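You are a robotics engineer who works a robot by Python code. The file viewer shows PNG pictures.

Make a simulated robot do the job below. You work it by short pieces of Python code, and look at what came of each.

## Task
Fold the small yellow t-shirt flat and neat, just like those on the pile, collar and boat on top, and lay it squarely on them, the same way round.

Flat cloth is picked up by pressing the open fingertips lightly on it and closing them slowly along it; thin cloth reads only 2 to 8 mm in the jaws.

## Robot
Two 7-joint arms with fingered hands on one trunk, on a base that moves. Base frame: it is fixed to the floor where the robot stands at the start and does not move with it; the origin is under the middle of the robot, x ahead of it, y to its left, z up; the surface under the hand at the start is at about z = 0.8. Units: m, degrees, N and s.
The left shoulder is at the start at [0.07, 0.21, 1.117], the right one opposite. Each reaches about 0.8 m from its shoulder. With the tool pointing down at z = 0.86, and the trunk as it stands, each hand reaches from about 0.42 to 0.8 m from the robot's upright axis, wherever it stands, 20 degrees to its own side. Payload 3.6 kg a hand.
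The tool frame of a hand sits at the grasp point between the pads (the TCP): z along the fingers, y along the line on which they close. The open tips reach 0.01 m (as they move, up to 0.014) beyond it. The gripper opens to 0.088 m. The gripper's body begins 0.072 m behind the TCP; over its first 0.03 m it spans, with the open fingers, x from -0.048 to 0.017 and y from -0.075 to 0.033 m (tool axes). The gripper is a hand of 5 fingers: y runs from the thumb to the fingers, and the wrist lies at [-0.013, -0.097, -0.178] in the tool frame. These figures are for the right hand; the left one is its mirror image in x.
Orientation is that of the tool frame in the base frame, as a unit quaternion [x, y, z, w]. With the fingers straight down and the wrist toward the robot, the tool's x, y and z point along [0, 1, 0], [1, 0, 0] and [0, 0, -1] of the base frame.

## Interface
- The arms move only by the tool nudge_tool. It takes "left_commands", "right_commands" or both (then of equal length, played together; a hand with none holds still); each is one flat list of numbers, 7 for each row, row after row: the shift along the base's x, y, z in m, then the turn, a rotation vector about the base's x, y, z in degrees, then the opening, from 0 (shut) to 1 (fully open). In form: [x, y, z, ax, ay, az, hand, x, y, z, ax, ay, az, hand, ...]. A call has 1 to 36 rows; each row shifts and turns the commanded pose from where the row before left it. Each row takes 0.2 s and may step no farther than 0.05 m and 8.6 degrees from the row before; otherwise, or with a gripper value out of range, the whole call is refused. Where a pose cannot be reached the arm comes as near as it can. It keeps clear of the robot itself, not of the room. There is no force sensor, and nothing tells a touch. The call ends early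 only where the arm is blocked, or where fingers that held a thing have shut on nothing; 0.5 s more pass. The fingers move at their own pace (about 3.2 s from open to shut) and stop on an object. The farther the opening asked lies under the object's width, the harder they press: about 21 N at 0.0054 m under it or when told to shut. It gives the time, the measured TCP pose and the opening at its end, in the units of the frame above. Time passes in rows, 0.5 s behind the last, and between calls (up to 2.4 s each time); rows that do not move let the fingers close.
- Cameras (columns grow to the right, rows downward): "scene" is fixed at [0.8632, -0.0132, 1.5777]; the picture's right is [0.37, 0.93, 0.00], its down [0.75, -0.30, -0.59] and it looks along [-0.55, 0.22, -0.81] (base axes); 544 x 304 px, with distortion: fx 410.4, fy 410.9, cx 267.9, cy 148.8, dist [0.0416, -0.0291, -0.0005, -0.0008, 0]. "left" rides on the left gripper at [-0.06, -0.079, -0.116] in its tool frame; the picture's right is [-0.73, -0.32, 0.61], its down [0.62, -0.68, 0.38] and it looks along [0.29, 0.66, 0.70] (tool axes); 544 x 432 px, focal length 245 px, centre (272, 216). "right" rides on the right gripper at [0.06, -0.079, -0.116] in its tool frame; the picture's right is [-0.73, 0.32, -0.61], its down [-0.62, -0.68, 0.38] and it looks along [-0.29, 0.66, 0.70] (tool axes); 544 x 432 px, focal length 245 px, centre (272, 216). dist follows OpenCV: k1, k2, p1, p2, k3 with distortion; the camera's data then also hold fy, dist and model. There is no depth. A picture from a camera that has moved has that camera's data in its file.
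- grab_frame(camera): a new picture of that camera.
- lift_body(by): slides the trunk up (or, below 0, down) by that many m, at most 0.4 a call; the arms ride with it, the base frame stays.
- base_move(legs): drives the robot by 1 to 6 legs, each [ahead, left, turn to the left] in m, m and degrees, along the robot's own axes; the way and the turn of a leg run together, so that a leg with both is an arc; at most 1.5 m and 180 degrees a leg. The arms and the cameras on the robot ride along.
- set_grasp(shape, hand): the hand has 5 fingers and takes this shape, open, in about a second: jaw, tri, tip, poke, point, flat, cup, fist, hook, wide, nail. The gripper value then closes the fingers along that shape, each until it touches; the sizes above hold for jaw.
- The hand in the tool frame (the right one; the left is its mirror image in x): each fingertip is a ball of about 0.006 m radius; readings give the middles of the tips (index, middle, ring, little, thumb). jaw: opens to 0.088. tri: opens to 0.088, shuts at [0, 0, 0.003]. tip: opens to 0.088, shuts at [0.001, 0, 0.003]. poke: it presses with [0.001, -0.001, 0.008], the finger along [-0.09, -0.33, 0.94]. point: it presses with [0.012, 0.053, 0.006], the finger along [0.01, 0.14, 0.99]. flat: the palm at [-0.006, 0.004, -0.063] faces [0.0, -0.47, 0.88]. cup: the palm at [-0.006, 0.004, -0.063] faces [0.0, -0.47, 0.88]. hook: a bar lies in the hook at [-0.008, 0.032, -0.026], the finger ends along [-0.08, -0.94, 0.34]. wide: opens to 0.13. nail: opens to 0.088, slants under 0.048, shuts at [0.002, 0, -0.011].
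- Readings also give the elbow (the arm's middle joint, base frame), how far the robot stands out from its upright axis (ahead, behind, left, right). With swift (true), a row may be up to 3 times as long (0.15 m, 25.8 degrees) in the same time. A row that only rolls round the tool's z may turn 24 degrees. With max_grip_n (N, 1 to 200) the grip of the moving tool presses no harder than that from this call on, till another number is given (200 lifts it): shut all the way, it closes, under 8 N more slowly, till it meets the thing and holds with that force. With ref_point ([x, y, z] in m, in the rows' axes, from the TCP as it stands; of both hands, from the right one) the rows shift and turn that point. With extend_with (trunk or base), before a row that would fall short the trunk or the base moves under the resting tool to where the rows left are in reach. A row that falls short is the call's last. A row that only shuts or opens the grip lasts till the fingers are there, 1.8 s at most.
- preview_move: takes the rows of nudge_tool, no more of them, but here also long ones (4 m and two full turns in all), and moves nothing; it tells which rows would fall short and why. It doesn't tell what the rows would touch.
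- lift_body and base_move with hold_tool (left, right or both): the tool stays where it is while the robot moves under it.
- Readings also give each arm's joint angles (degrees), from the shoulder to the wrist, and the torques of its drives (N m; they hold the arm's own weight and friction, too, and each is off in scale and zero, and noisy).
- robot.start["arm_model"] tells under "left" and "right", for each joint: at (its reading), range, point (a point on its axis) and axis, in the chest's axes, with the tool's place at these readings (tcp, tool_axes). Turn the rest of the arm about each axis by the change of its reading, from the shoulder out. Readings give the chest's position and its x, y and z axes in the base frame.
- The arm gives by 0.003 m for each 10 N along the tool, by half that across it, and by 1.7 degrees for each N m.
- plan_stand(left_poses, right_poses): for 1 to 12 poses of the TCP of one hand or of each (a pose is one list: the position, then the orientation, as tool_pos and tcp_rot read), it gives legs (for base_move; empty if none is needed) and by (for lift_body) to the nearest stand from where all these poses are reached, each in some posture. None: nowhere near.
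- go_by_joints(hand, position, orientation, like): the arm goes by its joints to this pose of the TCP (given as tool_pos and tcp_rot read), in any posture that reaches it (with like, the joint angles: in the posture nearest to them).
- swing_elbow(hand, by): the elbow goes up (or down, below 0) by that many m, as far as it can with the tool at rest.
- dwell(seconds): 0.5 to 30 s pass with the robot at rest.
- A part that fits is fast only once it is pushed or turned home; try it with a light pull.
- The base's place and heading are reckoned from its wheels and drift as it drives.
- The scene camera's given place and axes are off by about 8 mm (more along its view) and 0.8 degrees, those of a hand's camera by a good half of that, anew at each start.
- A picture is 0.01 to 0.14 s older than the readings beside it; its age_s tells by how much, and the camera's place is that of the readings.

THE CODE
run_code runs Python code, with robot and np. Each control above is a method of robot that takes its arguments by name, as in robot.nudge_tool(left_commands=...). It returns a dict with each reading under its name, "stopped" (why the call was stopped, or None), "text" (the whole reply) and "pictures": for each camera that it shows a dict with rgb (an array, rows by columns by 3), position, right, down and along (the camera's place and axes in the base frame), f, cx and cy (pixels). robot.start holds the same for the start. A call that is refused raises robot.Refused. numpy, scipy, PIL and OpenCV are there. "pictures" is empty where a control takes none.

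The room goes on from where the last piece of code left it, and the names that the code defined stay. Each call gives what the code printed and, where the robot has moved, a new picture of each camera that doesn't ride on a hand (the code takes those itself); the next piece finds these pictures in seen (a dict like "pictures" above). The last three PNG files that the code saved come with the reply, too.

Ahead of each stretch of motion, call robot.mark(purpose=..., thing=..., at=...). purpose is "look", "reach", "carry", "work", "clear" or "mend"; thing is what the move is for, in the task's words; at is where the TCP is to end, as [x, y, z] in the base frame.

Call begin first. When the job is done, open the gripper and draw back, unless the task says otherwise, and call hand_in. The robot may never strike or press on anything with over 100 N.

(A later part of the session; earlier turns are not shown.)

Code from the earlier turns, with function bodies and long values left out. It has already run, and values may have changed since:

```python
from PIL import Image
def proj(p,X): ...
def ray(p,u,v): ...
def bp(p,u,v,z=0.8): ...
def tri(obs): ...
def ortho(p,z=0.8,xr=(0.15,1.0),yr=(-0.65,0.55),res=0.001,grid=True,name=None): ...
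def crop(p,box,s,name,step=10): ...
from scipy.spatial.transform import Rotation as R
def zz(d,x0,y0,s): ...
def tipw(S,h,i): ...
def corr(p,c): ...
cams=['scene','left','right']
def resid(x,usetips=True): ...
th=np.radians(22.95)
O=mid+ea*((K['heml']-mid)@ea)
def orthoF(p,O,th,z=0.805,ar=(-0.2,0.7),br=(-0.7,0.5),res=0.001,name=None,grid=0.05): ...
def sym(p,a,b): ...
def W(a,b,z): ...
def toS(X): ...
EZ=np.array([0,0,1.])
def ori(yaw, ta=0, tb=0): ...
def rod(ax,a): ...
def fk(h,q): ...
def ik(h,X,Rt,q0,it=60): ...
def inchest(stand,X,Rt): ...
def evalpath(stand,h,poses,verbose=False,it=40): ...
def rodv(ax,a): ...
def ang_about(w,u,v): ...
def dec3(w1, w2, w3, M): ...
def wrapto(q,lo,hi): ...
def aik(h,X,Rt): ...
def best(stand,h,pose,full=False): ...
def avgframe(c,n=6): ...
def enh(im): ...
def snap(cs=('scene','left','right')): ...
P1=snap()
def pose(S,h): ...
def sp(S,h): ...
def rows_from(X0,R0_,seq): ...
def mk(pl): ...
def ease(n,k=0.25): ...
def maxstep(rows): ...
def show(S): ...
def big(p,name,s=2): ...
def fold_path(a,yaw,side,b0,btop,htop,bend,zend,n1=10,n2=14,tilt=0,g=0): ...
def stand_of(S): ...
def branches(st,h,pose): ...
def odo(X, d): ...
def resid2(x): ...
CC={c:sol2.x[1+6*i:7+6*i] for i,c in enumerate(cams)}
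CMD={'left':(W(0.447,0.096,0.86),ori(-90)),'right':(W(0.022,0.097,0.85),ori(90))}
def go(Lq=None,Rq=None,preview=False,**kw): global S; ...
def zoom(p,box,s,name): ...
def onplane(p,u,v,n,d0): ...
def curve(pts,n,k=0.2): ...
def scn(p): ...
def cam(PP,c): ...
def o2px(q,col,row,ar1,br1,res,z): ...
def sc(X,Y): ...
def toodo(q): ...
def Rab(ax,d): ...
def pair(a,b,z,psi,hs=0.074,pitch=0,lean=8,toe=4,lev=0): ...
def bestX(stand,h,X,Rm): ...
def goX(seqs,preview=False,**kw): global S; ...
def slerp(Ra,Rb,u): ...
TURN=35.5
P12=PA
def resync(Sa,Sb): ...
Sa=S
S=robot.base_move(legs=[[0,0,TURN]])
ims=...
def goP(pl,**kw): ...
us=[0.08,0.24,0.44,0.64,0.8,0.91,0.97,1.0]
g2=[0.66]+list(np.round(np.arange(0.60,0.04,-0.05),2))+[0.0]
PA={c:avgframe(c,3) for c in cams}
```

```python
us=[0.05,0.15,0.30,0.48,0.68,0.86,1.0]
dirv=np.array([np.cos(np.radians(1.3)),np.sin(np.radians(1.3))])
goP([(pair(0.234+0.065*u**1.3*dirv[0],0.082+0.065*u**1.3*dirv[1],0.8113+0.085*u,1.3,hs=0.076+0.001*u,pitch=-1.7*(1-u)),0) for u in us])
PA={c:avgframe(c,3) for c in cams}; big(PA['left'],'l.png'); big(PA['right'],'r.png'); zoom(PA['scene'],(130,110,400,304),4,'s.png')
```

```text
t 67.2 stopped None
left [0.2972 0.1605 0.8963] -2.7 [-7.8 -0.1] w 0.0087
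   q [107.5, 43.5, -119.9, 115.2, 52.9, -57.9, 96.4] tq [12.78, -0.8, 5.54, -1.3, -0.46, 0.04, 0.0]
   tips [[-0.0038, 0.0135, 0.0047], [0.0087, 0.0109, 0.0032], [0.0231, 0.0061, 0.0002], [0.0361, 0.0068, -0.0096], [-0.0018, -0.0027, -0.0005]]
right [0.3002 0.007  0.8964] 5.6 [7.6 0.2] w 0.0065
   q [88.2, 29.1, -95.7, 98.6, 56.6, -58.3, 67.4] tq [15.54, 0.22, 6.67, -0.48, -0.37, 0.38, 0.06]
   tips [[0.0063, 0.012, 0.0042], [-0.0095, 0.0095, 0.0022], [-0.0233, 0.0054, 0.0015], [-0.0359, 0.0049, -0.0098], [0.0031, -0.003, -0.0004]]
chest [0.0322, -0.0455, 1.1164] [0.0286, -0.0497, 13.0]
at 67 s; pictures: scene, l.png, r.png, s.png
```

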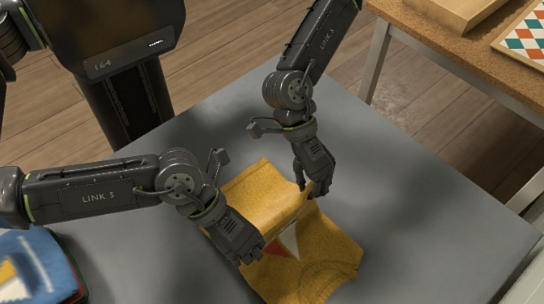

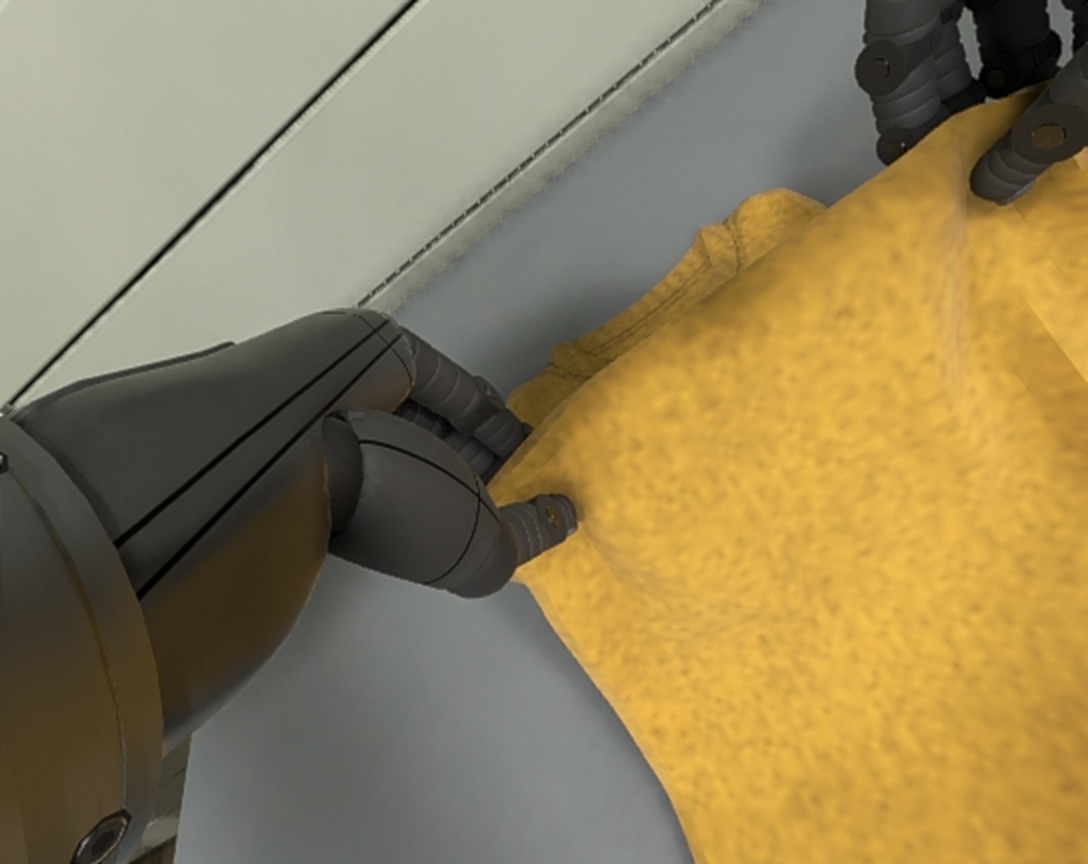

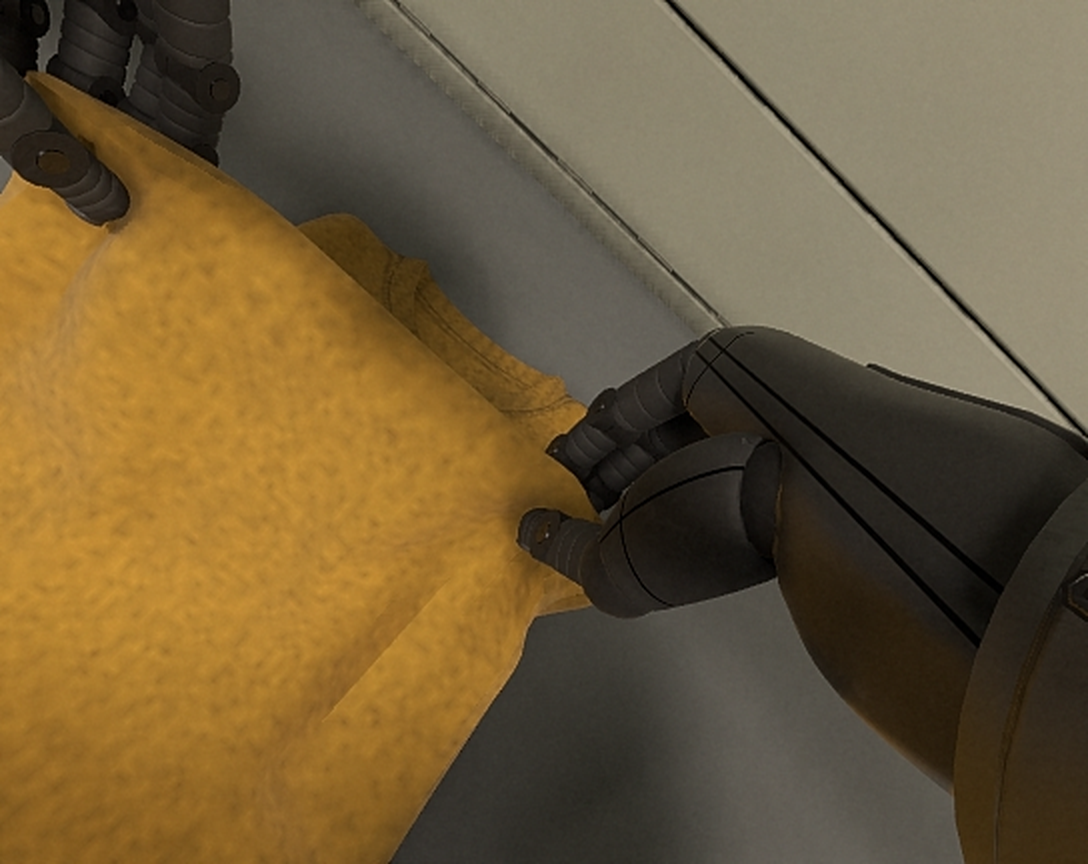

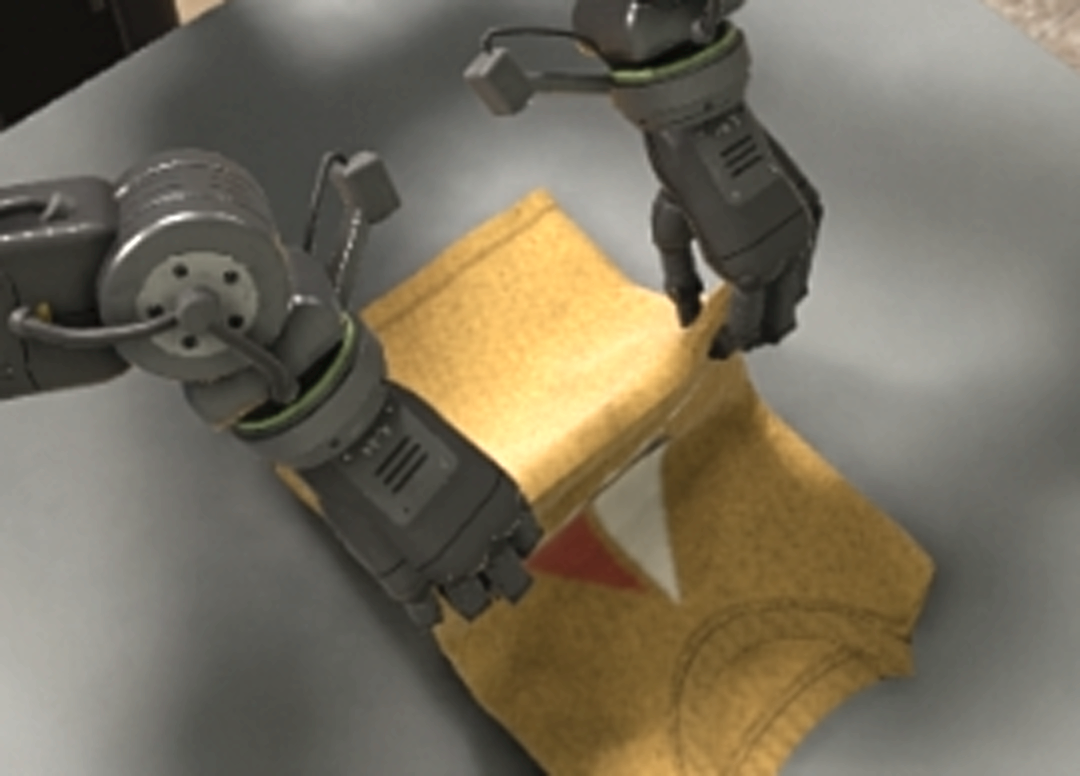

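```python
c,u=curve([(0.299,0.8963),(0.36,0.96),(0.41,1.025),(0.425,1.08),(0.425,1.128)],16,0.25)
pl=[(pair(a_,0.082+(a_-0.234)*0.0227,z,1.3,hs=0.077),0) for a_,z in c]
if goP(pl,preview=True):
    goP(pl)
    PA={c:avgframe(c,3) for c in cams}; P14=PA; S14=S; big(PA['left'],'l.png'); big(PA['right'],'r.png'); zoom(PA['scene'],(200,110,480,304),4,'s.png')
```

```text
{'left_commands': (np.float64(0.022), np.float64(0.0)), 'right_commands': (np.float64(0.022), np.float64(0.0))}
every row is in reach
left fingertips at the last pose, as now bent (base frame): [[0.651, 0.264, 1.124], [0.644, 0.275, 1.124], [0.635, 0.287, 1.125], [0.631, 0.301, 1.133], [0.635, 0.261, 1.128]]
right fingertips at the last pose, as now bent (base frame): [[0.708, 0.135, 1.125], [0.713, 0.121, 1.124], [0.716, 0.106, 1.124], [0.722, 0.094, 1.133], [0.696, 0.125, 1.128]]
t 71.6 stopped None
left [0.4236 0.1639 1.1274] -2.7 [-7.8 -0.1] w 0.0061
   q [120.0, 30.8, -105.9, 70.8, 91.2, -67.3, 50.7] tq [15.09, -1.0, 5.15, -2.27, -0.19, 0.31, -0.03]
   tips [[-0.0041, 0.0134, 0.004], [0.0102, 0.0107, 0.0029], [0.0235, 0.0041, 0.0005], [0.0367, 0.0062, -0.0101], [-0.0031, -0.0012, 0.0004]]
right [0.4276 0.0106 1.1278] 5.5 [8.  0.5] w 0.0065
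   q [106.8, 0.8, -81.3, 34.6, 86.1, -71.1, 22.8] tq [18.32, 2.07, 3.59, -0.36, -0.1, 0.53, 0.06]
   tips [[0.0063, 0.012, 0.0042], [-0.0095, 0.0095, 0.0022], [-0.0233, 0.0054, 0.0015], [-0.0359, 0.0049, -0.0098], [0.0031, -0.003, -0.0004]]
chest [0.0329, -0.0448, 1.1166] [0.0286, -0.0497, 13.0]
at 73 s; pictures: scene, l.png, r.png, s.png
```

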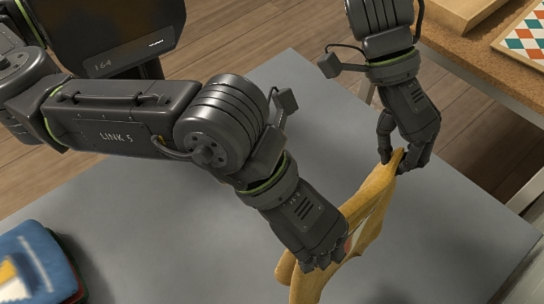

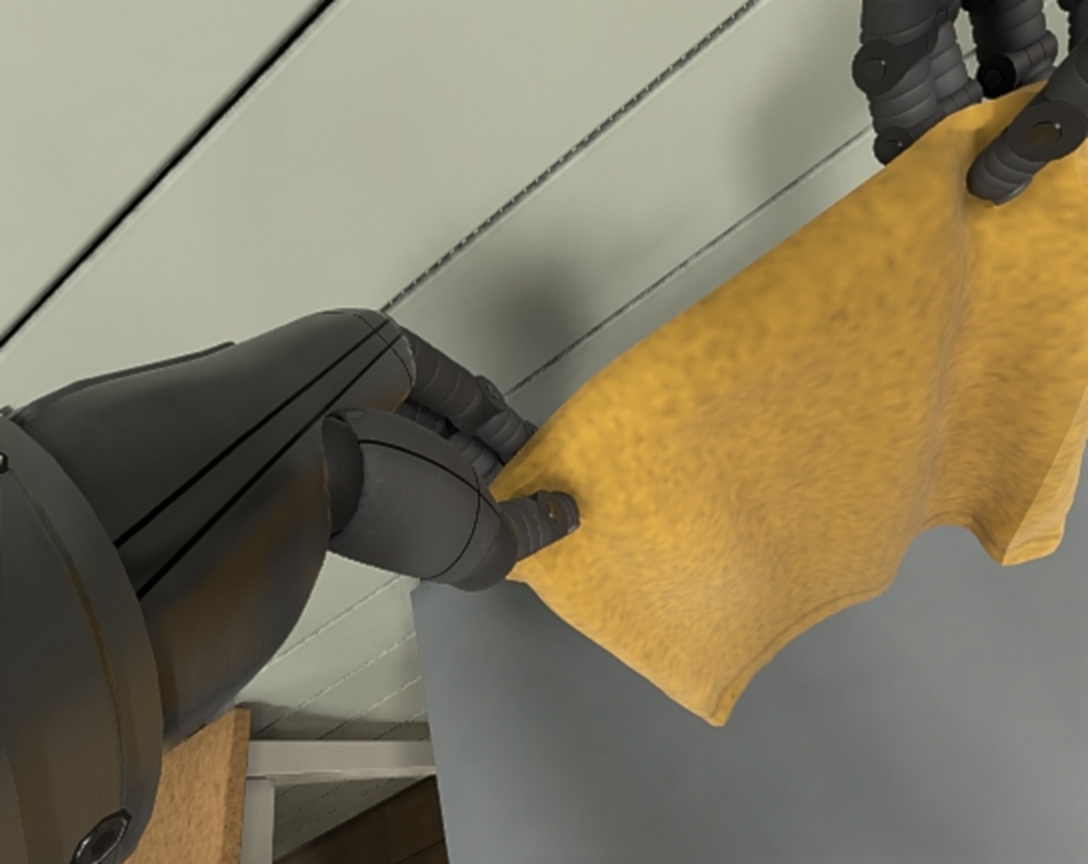

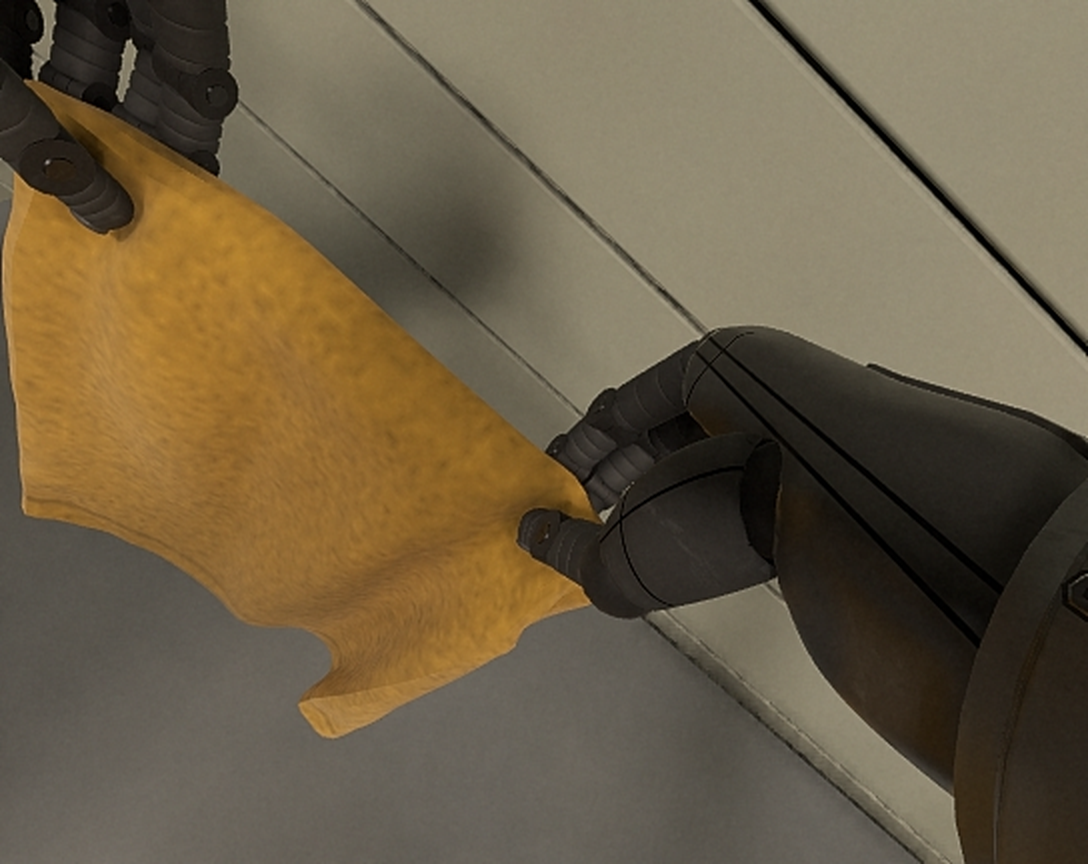

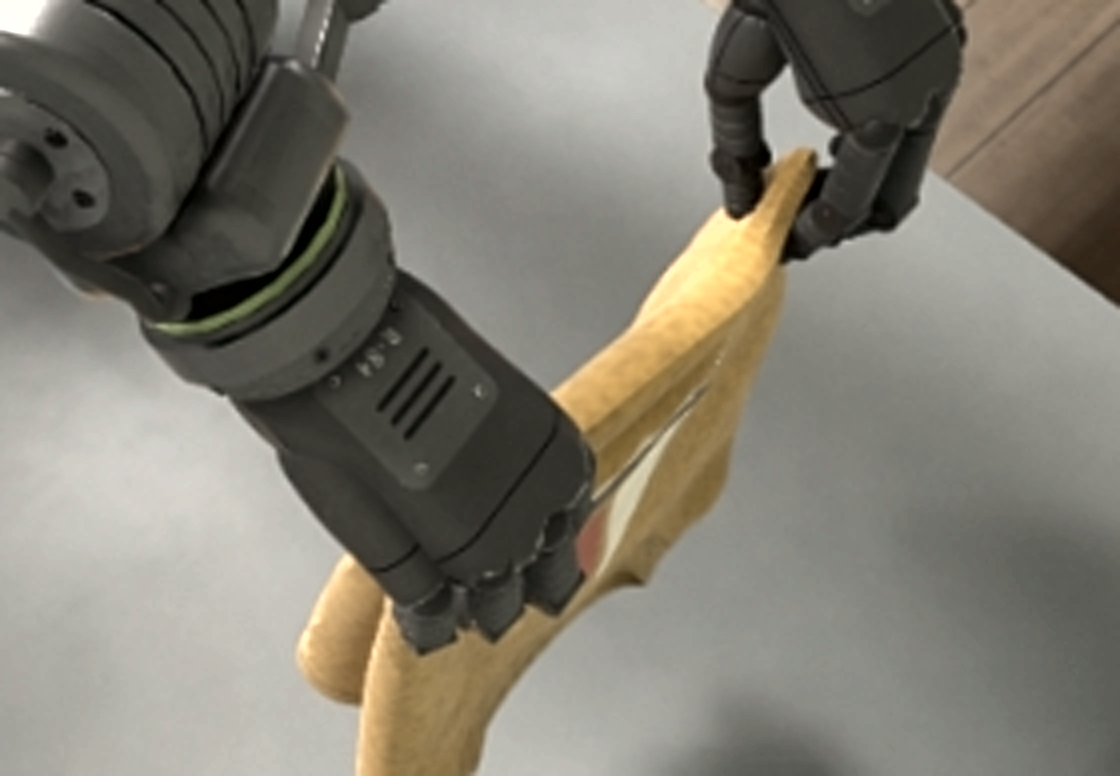

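```python
ql=cam(PA,'left'); qr=cam(PA,'right')
for nm,a_,b_ in [('L corner',(722,724),(25,513)),('mid',(885,592),(245,621)),('S',(945,527),(315,635)),('flare',(1005,563),(300,703)),('R corner',(1055,548),(335,738))]:
    X,e=tri([(ql,a_[0]/2,a_[1]/2),(qr,b_[0]/2,b_[1]/2)]); print(nm,np.round(toS(X),3),round(e[0],4))
print(stand_of(S))
B_=[pair(0.028,-0.53,1.12,-93,hs=0.077),pair(0.032,-0.45,1.07,-93,hs=0.077),pair(0.038,-0.37,1.0,-93,hs=0.077),pair(0.044,-0.255,0.90,-93,pitch=-12,hs=0.077),pair(0.044,-0.22,0.97,-93,pitch=-5,hs=0.077)]
res=[]
for a_ in (-0.255,-0.29,-0.33,-0.38):
  for b_ in (0.0,0.05,0.09,0.115,0.15):
    for hd in (-50,-58,-66,-74,-82):
      for zc in (1.117,1.2):
        st=(a_,b_,hd,zc); m=[bestX(st,h,*p[h]) for h in ('left','right') for p in B_]
        res.append((min(x[0] for x in m),st,m))
res.sort(key=lambda r:-r[0])
for r in res[:12]: print(r)
print([r for r in res if r[1][3]==1.117][:5])
```

```text
L corner [0.379 0.19  0.93 ] 0.0003
mid [0.395 0.077 0.919] 0.0007
S [0.399 0.042 0.961] 0.002
flare [0.378 0.025 0.922] 0.0005
R corner [ 0.376 -0.005  0.895] 0.0009
(np.float64(-0.25353839274892587), np.float64(0.11518518687882548), np.float64(-9.95), np.float64(1.1166))
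(2, (-0.255, 0.09, -74, 1.117), [(20, 6), (29, 6), (33, 6), (14, 4), (10, 4), (18, 6), (21, 6), (20, 2), (2, 2), (7, 6)])
(1, (-0.255, 0.05, -66, 1.117), [(22, 6), (30, 3), (34, 3), (13, 4), (9, 4), (17, 3), (19, 3), (20, 3), (1, 6), (8, 2)])
(1, (-0.255, 0.09, -66, 1.2), [(18, 4), (35, 3), (40, 6), (25, 4), (16, 4), (21, 6), (20, 3), (17, 3), (1, 2), (6, 2)])
(1, (-0.255, 0.115, -74, 1.2), [(24, 4), (35, 3), (38, 6), (24, 4), (15, 4), (22, 2), (22, 3), (20, 2), (1, 2), (5, 2)])
(0, (-0.29, 0.05, -66, 1.117), [(18, 6), (29, 6), (33, 6), (18, 4), (14, 4), (17, 6), (19, 6), (19, 2), (0, 2), (4, 2)])
(0, (-0.29, 0.09, -74, 1.117), [(15, 4), (27, 6), (31, 6), (19, 4), (15, 4), (13, 2), (18, 2), (16, 6), (0, 2), (4, 2)])
(0, (-0.29, 0.115, -74, 1.2), [(7, 4), (33, 6), (39, 3), (29, 4), (21, 4), (16, 2), (19, 2), (17, 6), (0, 2), (2, 6)])
(-1, (-0.255, 0.0, -58, 1.117), [(25, 6), (33, 6), (34, 6), (11, 4), (7, 4), (15, 6), (16, 3), (19, 3), (-1, 2), (6, 2)])
(-1, (-0.255, 0.05, -74, 1.117), [(25, 6), (29, 6), (30, 6), (8, 4), (4, 4), (20, 6), (22, 6), (19, 2), (-1, 6), (4, 2)])
(-1, (-0.255, 0.09, -82, 1.117), [(22, 6), (26, 6), (28, 6), (10, 4), (6, 4), (9, 2), (16, 6), (15, 6), (-1, 2), (3, 2)])
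(-1, (-0.29, 0.05, -58, 1.2), [(10, 4), (35, 3), (40, 6), (30, 4), (21, 4), (17, 3), (17, 3), (16, 3), (-1, 2), (4, 2)])
(-2, (-0.255, 0.09, -74, 1.2), [(29, 6), (34, 6), (39, 6), (20, 4), (11, 4), (22, 6), (22, 6), (19, 6), (-2, 6), (3, 2)])
[(2, (-0.255, 0.09, -74, 1.117), [(20, 6), (29, 6), (33, 6), (14, 4), (10, 4), (18, 6), (21, 6), (20, 2), (2, 2), (7, 6)]), (1, (-0.255, 0.05, -66, 1.117), [(22, 6), (30, 3), (34, 3), (13, 4), (9, 4), (17, 3), (19, 3), (20, 3), (1, 6), (8, 2)]), (0, (-0.29, 0.05, -66, 1.117), [(18, 6), (29, 6), (33, 6), (18, 4), (14, 4), (17, 6), (19, 6), (19, 2), (0, 2), (4, 2)]), (0, (-0.29, 0.09, -74, 1.117), [(15, 4), (27, 6), (31, 6), (19, 4), (15, 4), (13, 2), (18, 2), (16, 6), (0, 2), (4, 2)]), (-1, (-0.255, 0.0, -58, 1.117), [(25, 6), (33, 6), (34, 6), (11, 4), (7, 4), (15, 6), (16, 3), (19, 3), (-1, 2), (6, 2)])]
at 73 s; pictures: none, as the robot has not moved
```

```python
for p0,p1 in ((-30,-30),(-20,-30),(-20,-20),(-35,-25),(-40,-40)):
    B_=[pair(0.029,-0.51,1.115,-93,hs=0.077,pitch=p0),pair(0.038,-0.37,1.0,-93,hs=0.077,pitch=(p0+p1)/2),pair(0.044,-0.25,0.89,-93,pitch=p1,hs=0.077),pair(0.045,-0.215,0.93,-93,pitch=p1,hs=0.077)]
    res=[]
    for a_ in (-0.24,-0.27):
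      for b_ in (0.08,0.115,0.15,0.19,0.23,0.27):
        for hd in (-58,-66,-74,-82):
          for zc in (1.05,1.117,1.18):
            st=(a_,b_,hd,zc); m=[bestX(st,h,*p[h]) for h in ('left','right') for p in B_]
            res.append((min(x[0] for x in m),st,m))
    res.sort(key=lambda r:-r[0]); print(p0,p1)
    for r in res[:3]+[r for r in res if r[1][3]==1.117][:2]: print('  ',r)
```

```text
-30 -30
   (3, (-0.24, 0.19, -74, 1.05), [(28, 4), (46, 4), (21, 4), (14, 4), (23, 2), (16, 3), (3, 6), (3, 6)])
   (1, (-0.24, 0.15, -66, 1.05), [(34, 4), (44, 4), (20, 4), (13, 4), (18, 6), (11, 3), (1, 6), (2, 6)])
   (1, (-0.27, 0.19, -74, 1.05), [(18, 4), (50, 4), (25, 4), (18, 4), (19, 6), (14, 6), (1, 2), (1, 2)])
   (0, (-0.24, 0.19, -66, 1.117), [(13, 4), (53, 4), (31, 4), (22, 4), (20, 6), (9, 6), (0, 2), (0, 6)])
   (-1, (-0.24, 0.23, -82, 1.117), [(32, 4), (48, 4), (27, 4), (18, 4), (6, 2), (14, 6), (1, 2), (-1, 6)])
-20 -30
   (0, (-0.24, 0.115, -58, 1.05), [(8, 4), (46, 4), (19, 4), (13, 4), (14, 6), (10, 3), (0, 2), (1, 2)])
   (-1, (-0.24, 0.115, -66, 1.05), [(36, 4), (38, 4), (14, 4), (7, 4), (17, 6), (14, 6), (-1, 2), (-1, 2)])
   (-1, (-0.24, 0.15, -74, 1.05), [(34, 4), (39, 4), (14, 4), (7, 4), (22, 6), (17, 3), (-1, 6), (-1, 6)])
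   (-2, (-0.24, 0.19, -74, 1.117), [(20, 4), (47, 4), (25, 4), (16, 4), (24, 6), (15, 6), (-2, 6), (-2, 6)])
   (-3, (-0.24, 0.15, -66, 1.117), [(27, 4), (45, 4), (24, 4), (15, 4), (19, 6), (11, 3), (-3, 6), (-3, 2)])
-20 -20
   (8, (-0.24, 0.115, -58, 1.05), [(8, 4), (47, 6), (22, 4), (16, 4), (14, 6), (11, 6), (8, 2), (8, 2)])
   (6, (-0.24, 0.115, -66, 1.05), [(36, 4), (41, 4), (16, 4), (10, 4), (17, 6), (15, 3), (6, 2), (6, 2)])
   (6, (-0.24, 0.15, -74, 1.05), [(34, 4), (42, 4), (17, 4), (10, 4), (22, 6), (18, 6), (6, 2), (6, 6)])
   (5, (-0.24, 0.19, -74, 1.117), [(20, 4), (49, 6), (27, 4), (18, 4), (24, 6), (17, 3), (6, 2), (5, 2)])
   (4, (-0.24, 0.15, -66, 1.117), [(27, 4), (48, 4), (25, 4), (17, 4), (19, 6), (13, 6), (5, 6), (4, 2)])
-35 -25
   (7, (-0.24, 0.15, -58, 1.05), [(18, 4), (52, 4), (27, 4), (20, 4), (12, 6), (7, 6), (7, 2), (7, 2)])
   (6, (-0.24, 0.19, -74, 1.05), [(36, 4), (46, 4), (22, 4), (15, 4), (23, 3), (16, 3), (6, 2), (6, 2)])
   (5, (-0.24, 0.15, -66, 1.05), [(41, 4), (44, 4), (21, 4), (14, 4), (17, 3), (11, 3), (5, 6), (5, 6)])
   (5, (-0.24, 0.23, -74, 1.117), [(15, 4), (56, 4), (34, 4), (24, 4), (25, 6), (14, 6), (6, 2), (5, 2)])
   (4, (-0.24, 0.19, -66, 1.117), [(25, 4), (53, 4), (32, 4), (23, 4), (18, 3), (9, 6), (4, 6), (4, 6)])
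-40 -40
   (-1, (-0.24, 0.23, -74, 1.05), [(10, 4), (52, 4), (27, 4), (19, 4), (24, 6), (11, 3), (-1, 6), (-1, 6)])
   (-3, (-0.24, 0.19, -66, 1.05), [(22, 4), (49, 4), (26, 4), (18, 4), (18, 3), (7, 3), (-3, 2), (-3, 6)])
   (-3, (-0.24, 0.23, -82, 1.05), [(36, 4), (44, 4), (22, 4), (14, 4), (8, 2), (12, 2), (-3, 2), (-3, 2)])
   (-6, (-0.24, 0.23, -74, 1.117), [(25, 4), (52, 4), (33, 4), (23, 4), (25, 6), (9, 6), (-4, 2), (-6, 2)])
   (-7, (-0.24, 0.23, -82, 1.117), [(43, 4), (45, 4), (28, 4), (18, 4), (13, 2), (9, 6), (-6, 2), (-7, 6)])
at 73 s; pictures: none, as the robot has not moved
```

```python
def pair2(a,b,z,psi,hs=0.077,pitch=0,ex=0):
    p=pair(a,b,z,psi,hs,pitch); q=pair(a,b,z,psi,hs,pitch,lean=8+ex,toe=4+ex); p['right']=q['right']; return p
for p0,p1,ex in ((-15,-22,0),(-15,-22,4),(-15,-28,4),(-20,-28,7)):
    B_=[pair2(0.029,-0.51,1.115,-93,pitch=p0),pair2(0.038,-0.37,1.0,-93,pitch=(p0+p1)/2,ex=ex/2),pair2(0.044,-0.25,0.89,-93,pitch=p1,ex=ex),pair2(0.045,-0.215,0.93,-93,pitch=p1,ex=ex)]
    print(p0,p1,ex)
    for st in [(-0.245,0.135,-68,1.117),(-0.245,0.135,-68,1.07),(-0.245,0.15,-72,1.117),(-0.245,0.15,-72,1.07),(-0.245,0.115,-64,1.07)]:
        print('  ',st,[bestX(st,h,*p[h]) for h in ('left','right') for p in B_])
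# table edges in the frame in which the pile was measured
qb=corr(P1['right'],CC['right'])
for nm,uv in [('far right corner',(621,153)),('right edge',(686,336)),('near1',(806,652)),('near2',(470,862))]: print(nm,np.round(toS(bp(qb,uv[0]/2-.5,uv[1]/2-.5,0.80)),3))
qs0=scn(P1['scene'])
for nm,uv in [('near left corner',(291,48)),('near',(0,219)),('near',(135,140))]: print(nm,np.round(toS(bp(qs0,*uv,0.80)),3))
```

```text
-15 -22 0
   (-0.245, 0.135, -68, 1.117) [(32, 4), (44, 4), (21, 4), (13, 4), (20, 3), (14, 3), (1, 2), (0, 2)]
   (-0.245, 0.135, -68, 1.07) [(21, 4), (45, 3), (19, 4), (12, 4), (19, 3), (16, 3), (4, 2), (4, 2)]
   (-0.245, 0.15, -72, 1.117) [(32, 4), (43, 4), (21, 4), (13, 4), (22, 6), (16, 6), (1, 2), (0, 2)]
   (-0.245, 0.15, -72, 1.07) [(21, 4), (45, 4), (19, 4), (12, 4), (21, 6), (18, 6), (4, 2), (4, 2)]
   (-0.245, 0.115, -64, 1.07) [(24, 4), (44, 4), (18, 4), (11, 4), (17, 6), (14, 6), (3, 2), (3, 2)]
-15 -22 4
   (-0.245, 0.135, -68, 1.117) [(32, 4), (44, 4), (21, 4), (13, 4), (20, 3), (15, 6), (2, 6), (1, 2)]
   (-0.245, 0.135, -68, 1.07) [(21, 4), (45, 3), (19, 4), (12, 4), (19, 3), (17, 6), (6, 6), (5, 2)]
   (-0.245, 0.15, -72, 1.117) [(32, 4), (43, 4), (21, 4), (13, 4), (22, 6), (17, 3), (3, 6), (2, 2)]
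   (-0.245, 0.15, -72, 1.07) [(21, 4), (45, 4), (19, 4), (12, 4), (21, 6), (18, 6), (6, 2), (6, 2)]
   (-0.245, 0.115, -64, 1.07) [(24, 4), (44, 4), (18, 4), (11, 4), (17, 6), (15, 3), (4, 2), (4, 2)]
-15 -28 4
   (-0.245, 0.135, -68, 1.117) [(32, 4), (42, 4), (21, 4), (12, 4), (20, 3), (14, 3), (-3, 2), (-3, 6)]
   (-0.245, 0.135, -68, 1.07) [(21, 4), (43, 4), (17, 4), (10, 4), (19, 3), (16, 3), (0, 6), (1, 6)]
   (-0.245, 0.15, -72, 1.117) [(32, 4), (42, 4), (20, 4), (12, 4), (22, 6), (15, 6), (-2, 2), (-3, 6)]
   (-0.245, 0.15, -72, 1.07) [(21, 4), (43, 4), (17, 4), (10, 4), (21, 6), (18, 6), (1, 6), (1, 6)]
   (-0.245, 0.115, -64, 1.07) [(24, 4), (42, 4), (17, 4), (10, 4), (17, 6), (14, 3), (0, 6), (0, 2)]
-20 -28 7
   (-0.245, 0.135, -68, 1.117) [(40, 4), (41, 4), (21, 4), (12, 4), (20, 3), (13, 6), (-2, 6), (-3, 2)]
   (-0.245, 0.135, -68, 1.07) [(33, 4), (41, 4), (17, 4), (10, 4), (20, 6), (15, 3), (1, 2), (1, 2)]
   (-0.245, 0.15, -72, 1.117) [(41, 4), (40, 4), (20, 4), (12, 4), (22, 6), (15, 3), (-1, 6), (-2, 2)]
   (-0.245, 0.15, -72, 1.07) [(33, 4), (41, 4), (17, 4), (10, 4), (21, 6), (17, 6), (2, 2), (2, 2)]
   (-0.245, 0.115, -64, 1.07) [(35, 4), (41, 4), (17, 4), (10, 4), (16, 6), (13, 3), (0, 2), (1, 6)]
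far right corner [ 0.58  -0.924  0.8  ]
right edge [ 0.24  -0.894  0.8  ]
near1 [-0.176 -0.873  0.8  ]
near2 [-0.142 -0.428  0.8  ]
near left corner [-0.071  0.519  0.8  ]
near [-0.134 -0.295  0.8  ]
near [-0.11   0.017  0.8  ]
at 73 s; pictures: none, as the robot has not moved
```

```python
robot.mark(purpose='carry',thing='folded yellow t-shirt onto the pile',at=list(W(0.044,-0.255,0.89)))
Sa=S; S=robot.base_move(legs=[[-0.0146,0.0288,-60.0]]); show(S); resync(Sa,S); print(stand_of(S)); print(S['stopped'])
PA={c:avgframe(c,3) for c in cams}; P15=PA; S15=S; big(PA['left'],'l.png'); big(PA['right'],'r.png')
ims=[orthoF(cam(PA,c),O,th,z=0.80,ar=(-0.3,0.7),br=(-1.05,-0.25),res=0.001) for c in ('left','right')]
Image.fromarray(np.hstack(ims)).save('a.png')
```

```text
t 76.2 stopped None
left [ 0.1248 -0.4254  1.1275] -63.5 [-3.9  6.8] w 0.0053
   q [120.0, 30.8, -106.0, 70.9, 91.1, -67.3, 50.8] tq [14.73, -0.81, 5.16, -2.28, -0.3, 0.52, -0.06]
   tips [[-0.0067, 0.0121, 0.0035], [0.0098, 0.008, 0.0024], [0.0234, 0.0038, 0.0005], [0.0367, 0.0062, -0.0101], [-0.0062, -0.0021, 0.0001]]
right [-0.007  -0.5039  1.1282] -55.1 [ 4.3 -6.7] w 0.0061
   q [106.8, 1.0, -81.3, 34.9, 86.1, -71.1, 23.0] tq [18.12, 1.76, 3.73, -0.66, -0.06, 0.58, -0.02]
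   tips [[0.0063, 0.012, 0.0042], [-0.0095, 0.0097, 0.0036], [-0.0233, 0.0054, 0.0015], [-0.0359, 0.0049, -0.0098], [0.0007, -0.0029, -0.0005]]
chest [0.0269, -0.0195, 1.1166] [0.0246, -0.014, -47.5]
left cmd [ 0.1313 -0.4223  1.128 ]
right cmd [-9.000e-04 -5.011e-01  1.128e+00]
(np.float64(-0.24919829512873085), np.float64(0.14082214365312257), np.float64(-70.45), np.float64(1.1166))
None
at 78 s; pictures: scene, l.png, r.png, a.png
```

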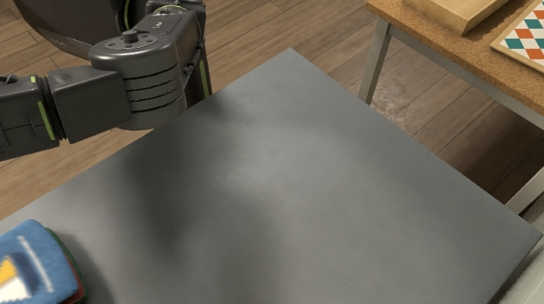

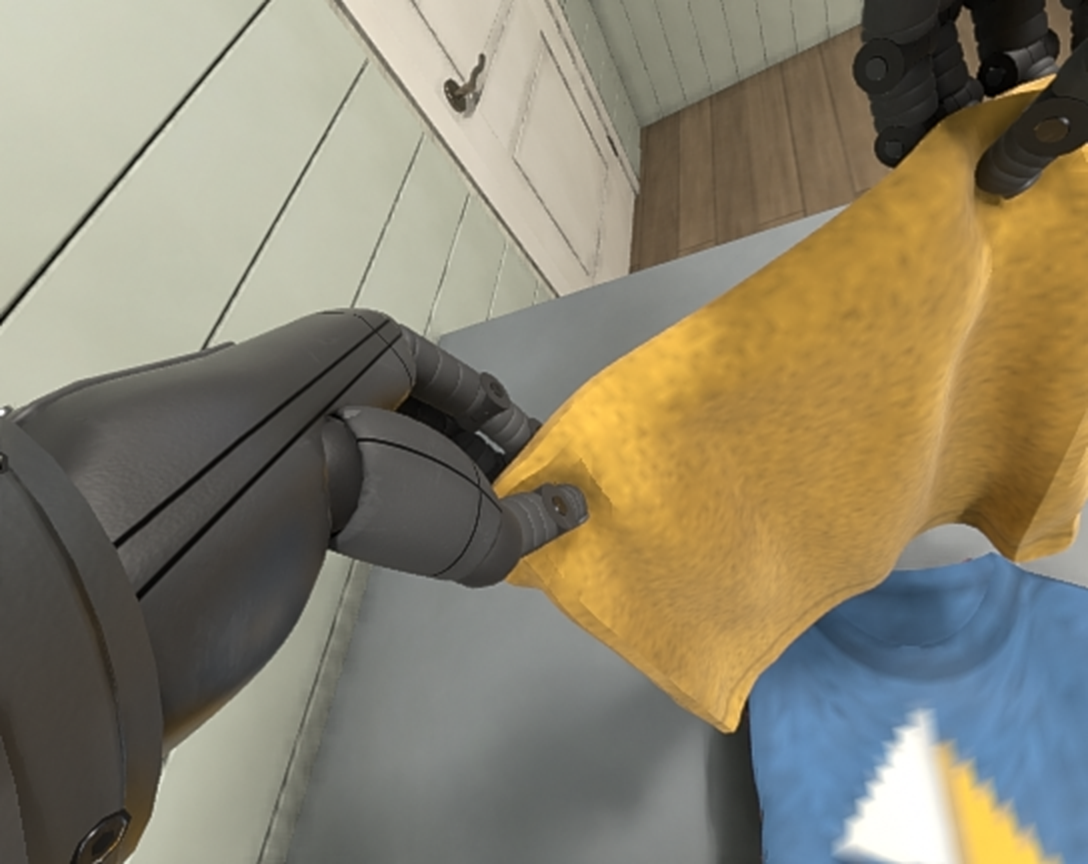

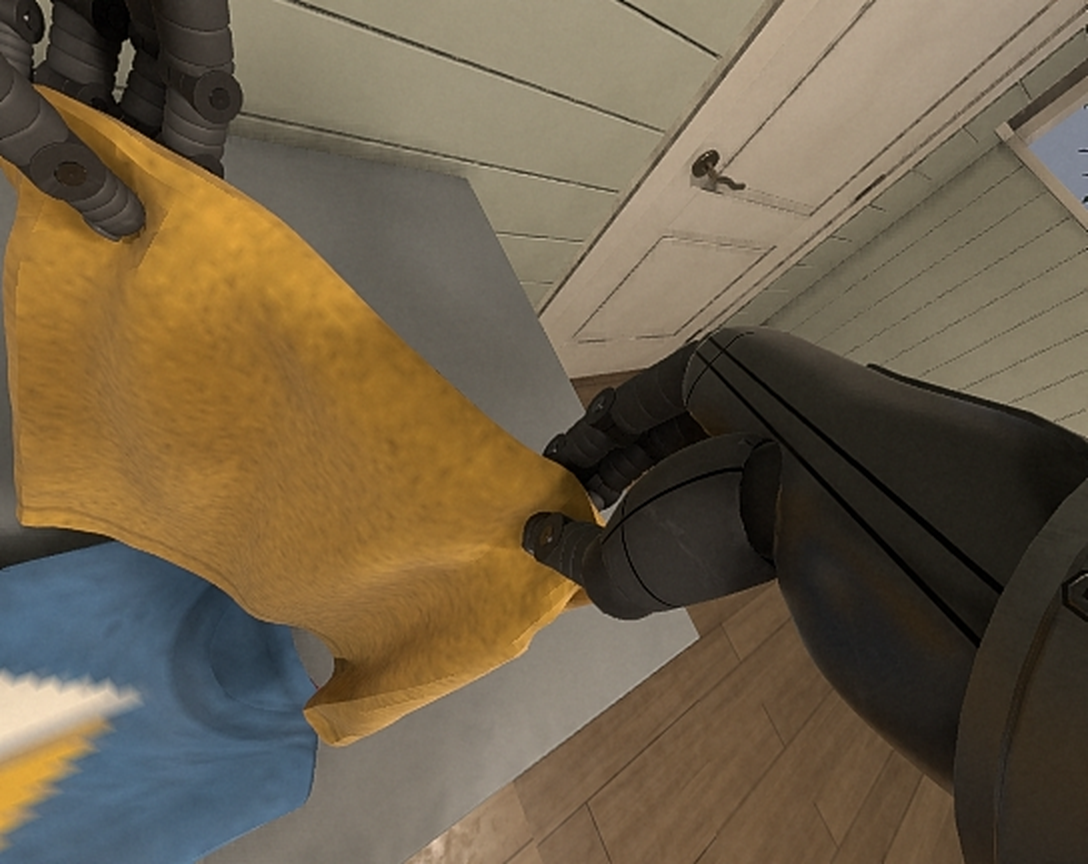

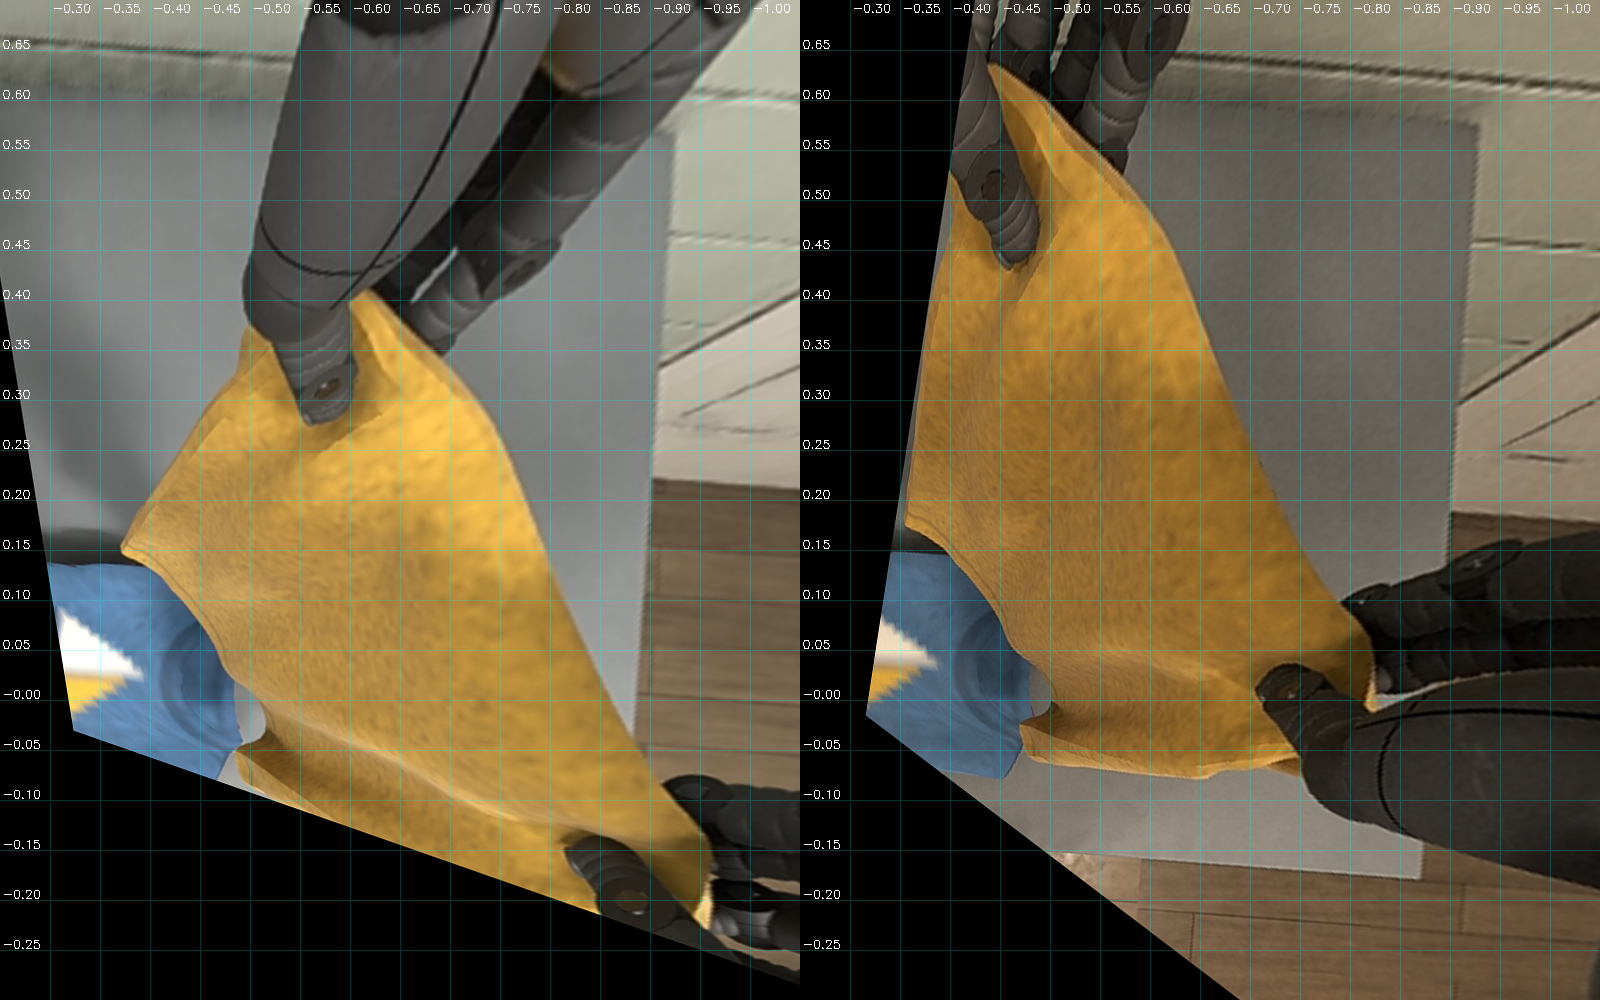

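```python
ql=cam(PA,'left'); qr=cam(PA,'right'); qb=corr(P1['right'],CC['right'])
for nm,a_,b_,c_,z in [('sail tip',(928,708),(143,702),(379,551),0.858),('collar near tip',(995,553),(318,690),(529,612),0.85),('yellow tip',(942,743),(110,720),(347,563),0.858)]:
    X,e=tri([(ql,a_[0]/2-.5,a_[1]/2-.5),(qr,b_[0]/2-.5,b_[1]/2-.5)]); print(nm,np.round(toS(X),4),round(e[0],4),'| now',np.round(toS(bp(ql,a_[0]/2-.5,a_[1]/2-.5,z)),4),np.round(toS(bp(qr,b_[0]/2-.5,b_[1]/2-.5,z)),4),'| before',np.round(toS(bp(qb,c_[0]/2-.5,c_[1]/2-.5,z)),4))
print('sail corner',np.round(toS(bp(ql,838/2-.5,852/2-.5,0.859)),4))
for nm,uv in [('far right corner',(468,180)),('near right',(698,636)),('near',(408,862))]: print(nm,np.round(toS(bp(qr,uv[0]/2-.5,uv[1]/2-.5,0.80)),3))
for h in CMD: CMD[h]=(np.array(S[h+'_tool_pos']),R.from_quat(S[h+'_tcp_rot']).as_matrix())
c0=(toS(CMD['left'][0])+toS(CMD['right'][0]))/2; d=toS(CMD['left'][0])-toS(CMD['right'][0]); psi0=np.degrees(np.arctan2(d[1],d[0]))-90; print(c0,psi0,np.linalg.norm(d)/2)
def line(b): return 0.042+(b+0.281)*np.tan(np.radians(3.2))
u=ease(10,0.3)
plA=[(pair(c0[0]+(line(-0.53)-c0[0])*t,c0[1]+(-0.53-c0[1])*t,1.128,psi0+(-93.2-psi0)*t,hs=0.0765,pitch=-15*t),0) for t in u]
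cc,u=curve([(-0.53,1.128),(-0.525,1.08),(-0.495,1.048),(-0.42,1.025),(-0.33,0.963),(-0.258,0.893)],22)
plB=[(pair2(line(b),b,z,-93.2,hs=0.0765,pitch=-15-4*t,ex=4*t),0) for (b,z),t in zip(cc,u)]
goP(plA+plB,preview=True)
```

```text
sail tip [ 0.0256 -0.391   0.8593] 0.0001 | now [ 0.0255 -0.391   0.858 ] [ 0.0258 -0.391   0.858 ] | before [ 0.0311 -0.3894  0.858 ]
collar near tip [-0.0168 -0.4629  0.9166] 0.0024 | now [-0.0317 -0.4785  0.85  ] [-0.0159 -0.4752  0.85  ] | before [-0.0238 -0.4765  0.85  ]
yellow tip [ 0.0241 -0.375   0.8568] 0.0011 | now [ 0.0236 -0.3741  0.858 ] [ 0.0245 -0.3761  0.858 ] | before [ 0.0287 -0.3727  0.858 ]
sail corner [ 0.0856 -0.3177  0.859 ]
far right corner [ 0.573 -0.93   0.8  ]
near right [-0.176 -0.868  0.8  ]
near [-0.152 -0.497  0.8  ]
[ 0.05888332 -0.46468612  1.12785   ] -59.229933280385865 0.07672486559128013
{'left_commands': (np.float64(0.0221), np.float64(4.89)), 'right_commands': (np.float64(0.0221), np.float64(4.89))}
every row is in reach
left fingertips at the last pose, as now bent (base frame): [[0.521, -0.262, 0.894], [0.535, -0.253, 0.892], [0.547, -0.246, 0.891], [0.56, -0.241, 0.9], [0.516, -0.247, 0.893]]
right fingertips at the last pose, as now bent (base frame): [[0.391, -0.306, 0.894], [0.378, -0.313, 0.891], [0.363, -0.315, 0.89], [0.348, -0.319, 0.898], [0.379, -0.296, 0.892]]
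at 80 s; pictures: scene
```

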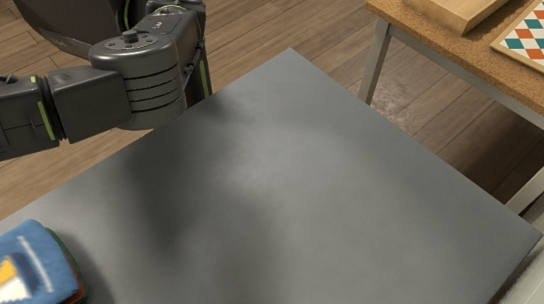

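```python
def line(b): return 0.0365+(b+0.283)*np.tan(np.radians(3.2))
u=ease(9,0.3)
plA=[(pair(c0[0]+(line(-0.53)-c0[0])*t,c0[1]+(-0.53-c0[1])*t,1.128-0.004*t**3,psi0+(-93.2-psi0)*t,hs=0.0763,pitch=-15*t),0) for t in u]
cc,u=curve([(-0.53,1.124),(-0.525,1.08),(-0.495,1.048),(-0.42,1.025),(-0.33,0.963),(-0.262,0.895)],22)
plB=[(pair2(line(b),b,z,-93.2,hs=0.0763,pitch=-15-4*t,ex=4*t),0) for (b,z),t in zip(cc,u)]
k=15; print(cc[k-1])
goP(plA+plB[:k])
PA=snap(); P16=PA; S16=S; big(PA['left'],'l.png'); big(PA['right'],'r.png')
```

```text
[-0.33723353  0.96900618]
t 89.1 stopped None
left [ 0.1099 -0.3417  0.9686] -97.2 [-17.3   9.3] w 0.0053
   q [99.2, 61.1, -103.3, 109.1, 69.0, -30.8, 36.1] tq [10.84, -1.36, 6.03, -1.03, -0.08, 0.71, -0.04]
   tips [[-0.0067, 0.0121, 0.0035], [0.0083, 0.0082, 0.0028], [0.0234, 0.0038, 0.0005], [0.0367, 0.0062, -0.0101], [-0.0085, -0.0012, -0.0001]]
right [-0.043  -0.3326  0.969 ] -86.0 [-18.4 -10.2] w 0.0061
   q [122.5, 3.1, -122.9, 111.7, 56.5, -76.2, 135.1] tq [12.63, 3.3, 4.57, -2.78, -0.44, -0.25, -0.01]
   tips [[0.0068, 0.0116, 0.0041], [-0.0077, 0.0109, 0.0043], [-0.0233, 0.0054, 0.0015], [-0.0359, 0.0049, -0.0098], [0.0001, -0.0021, 0.0005]]
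chest [0.0267, -0.0186, 1.1166] [0.0246, -0.014, -47.4]
at 90 s; pictures: scene, l.png, r.png
```

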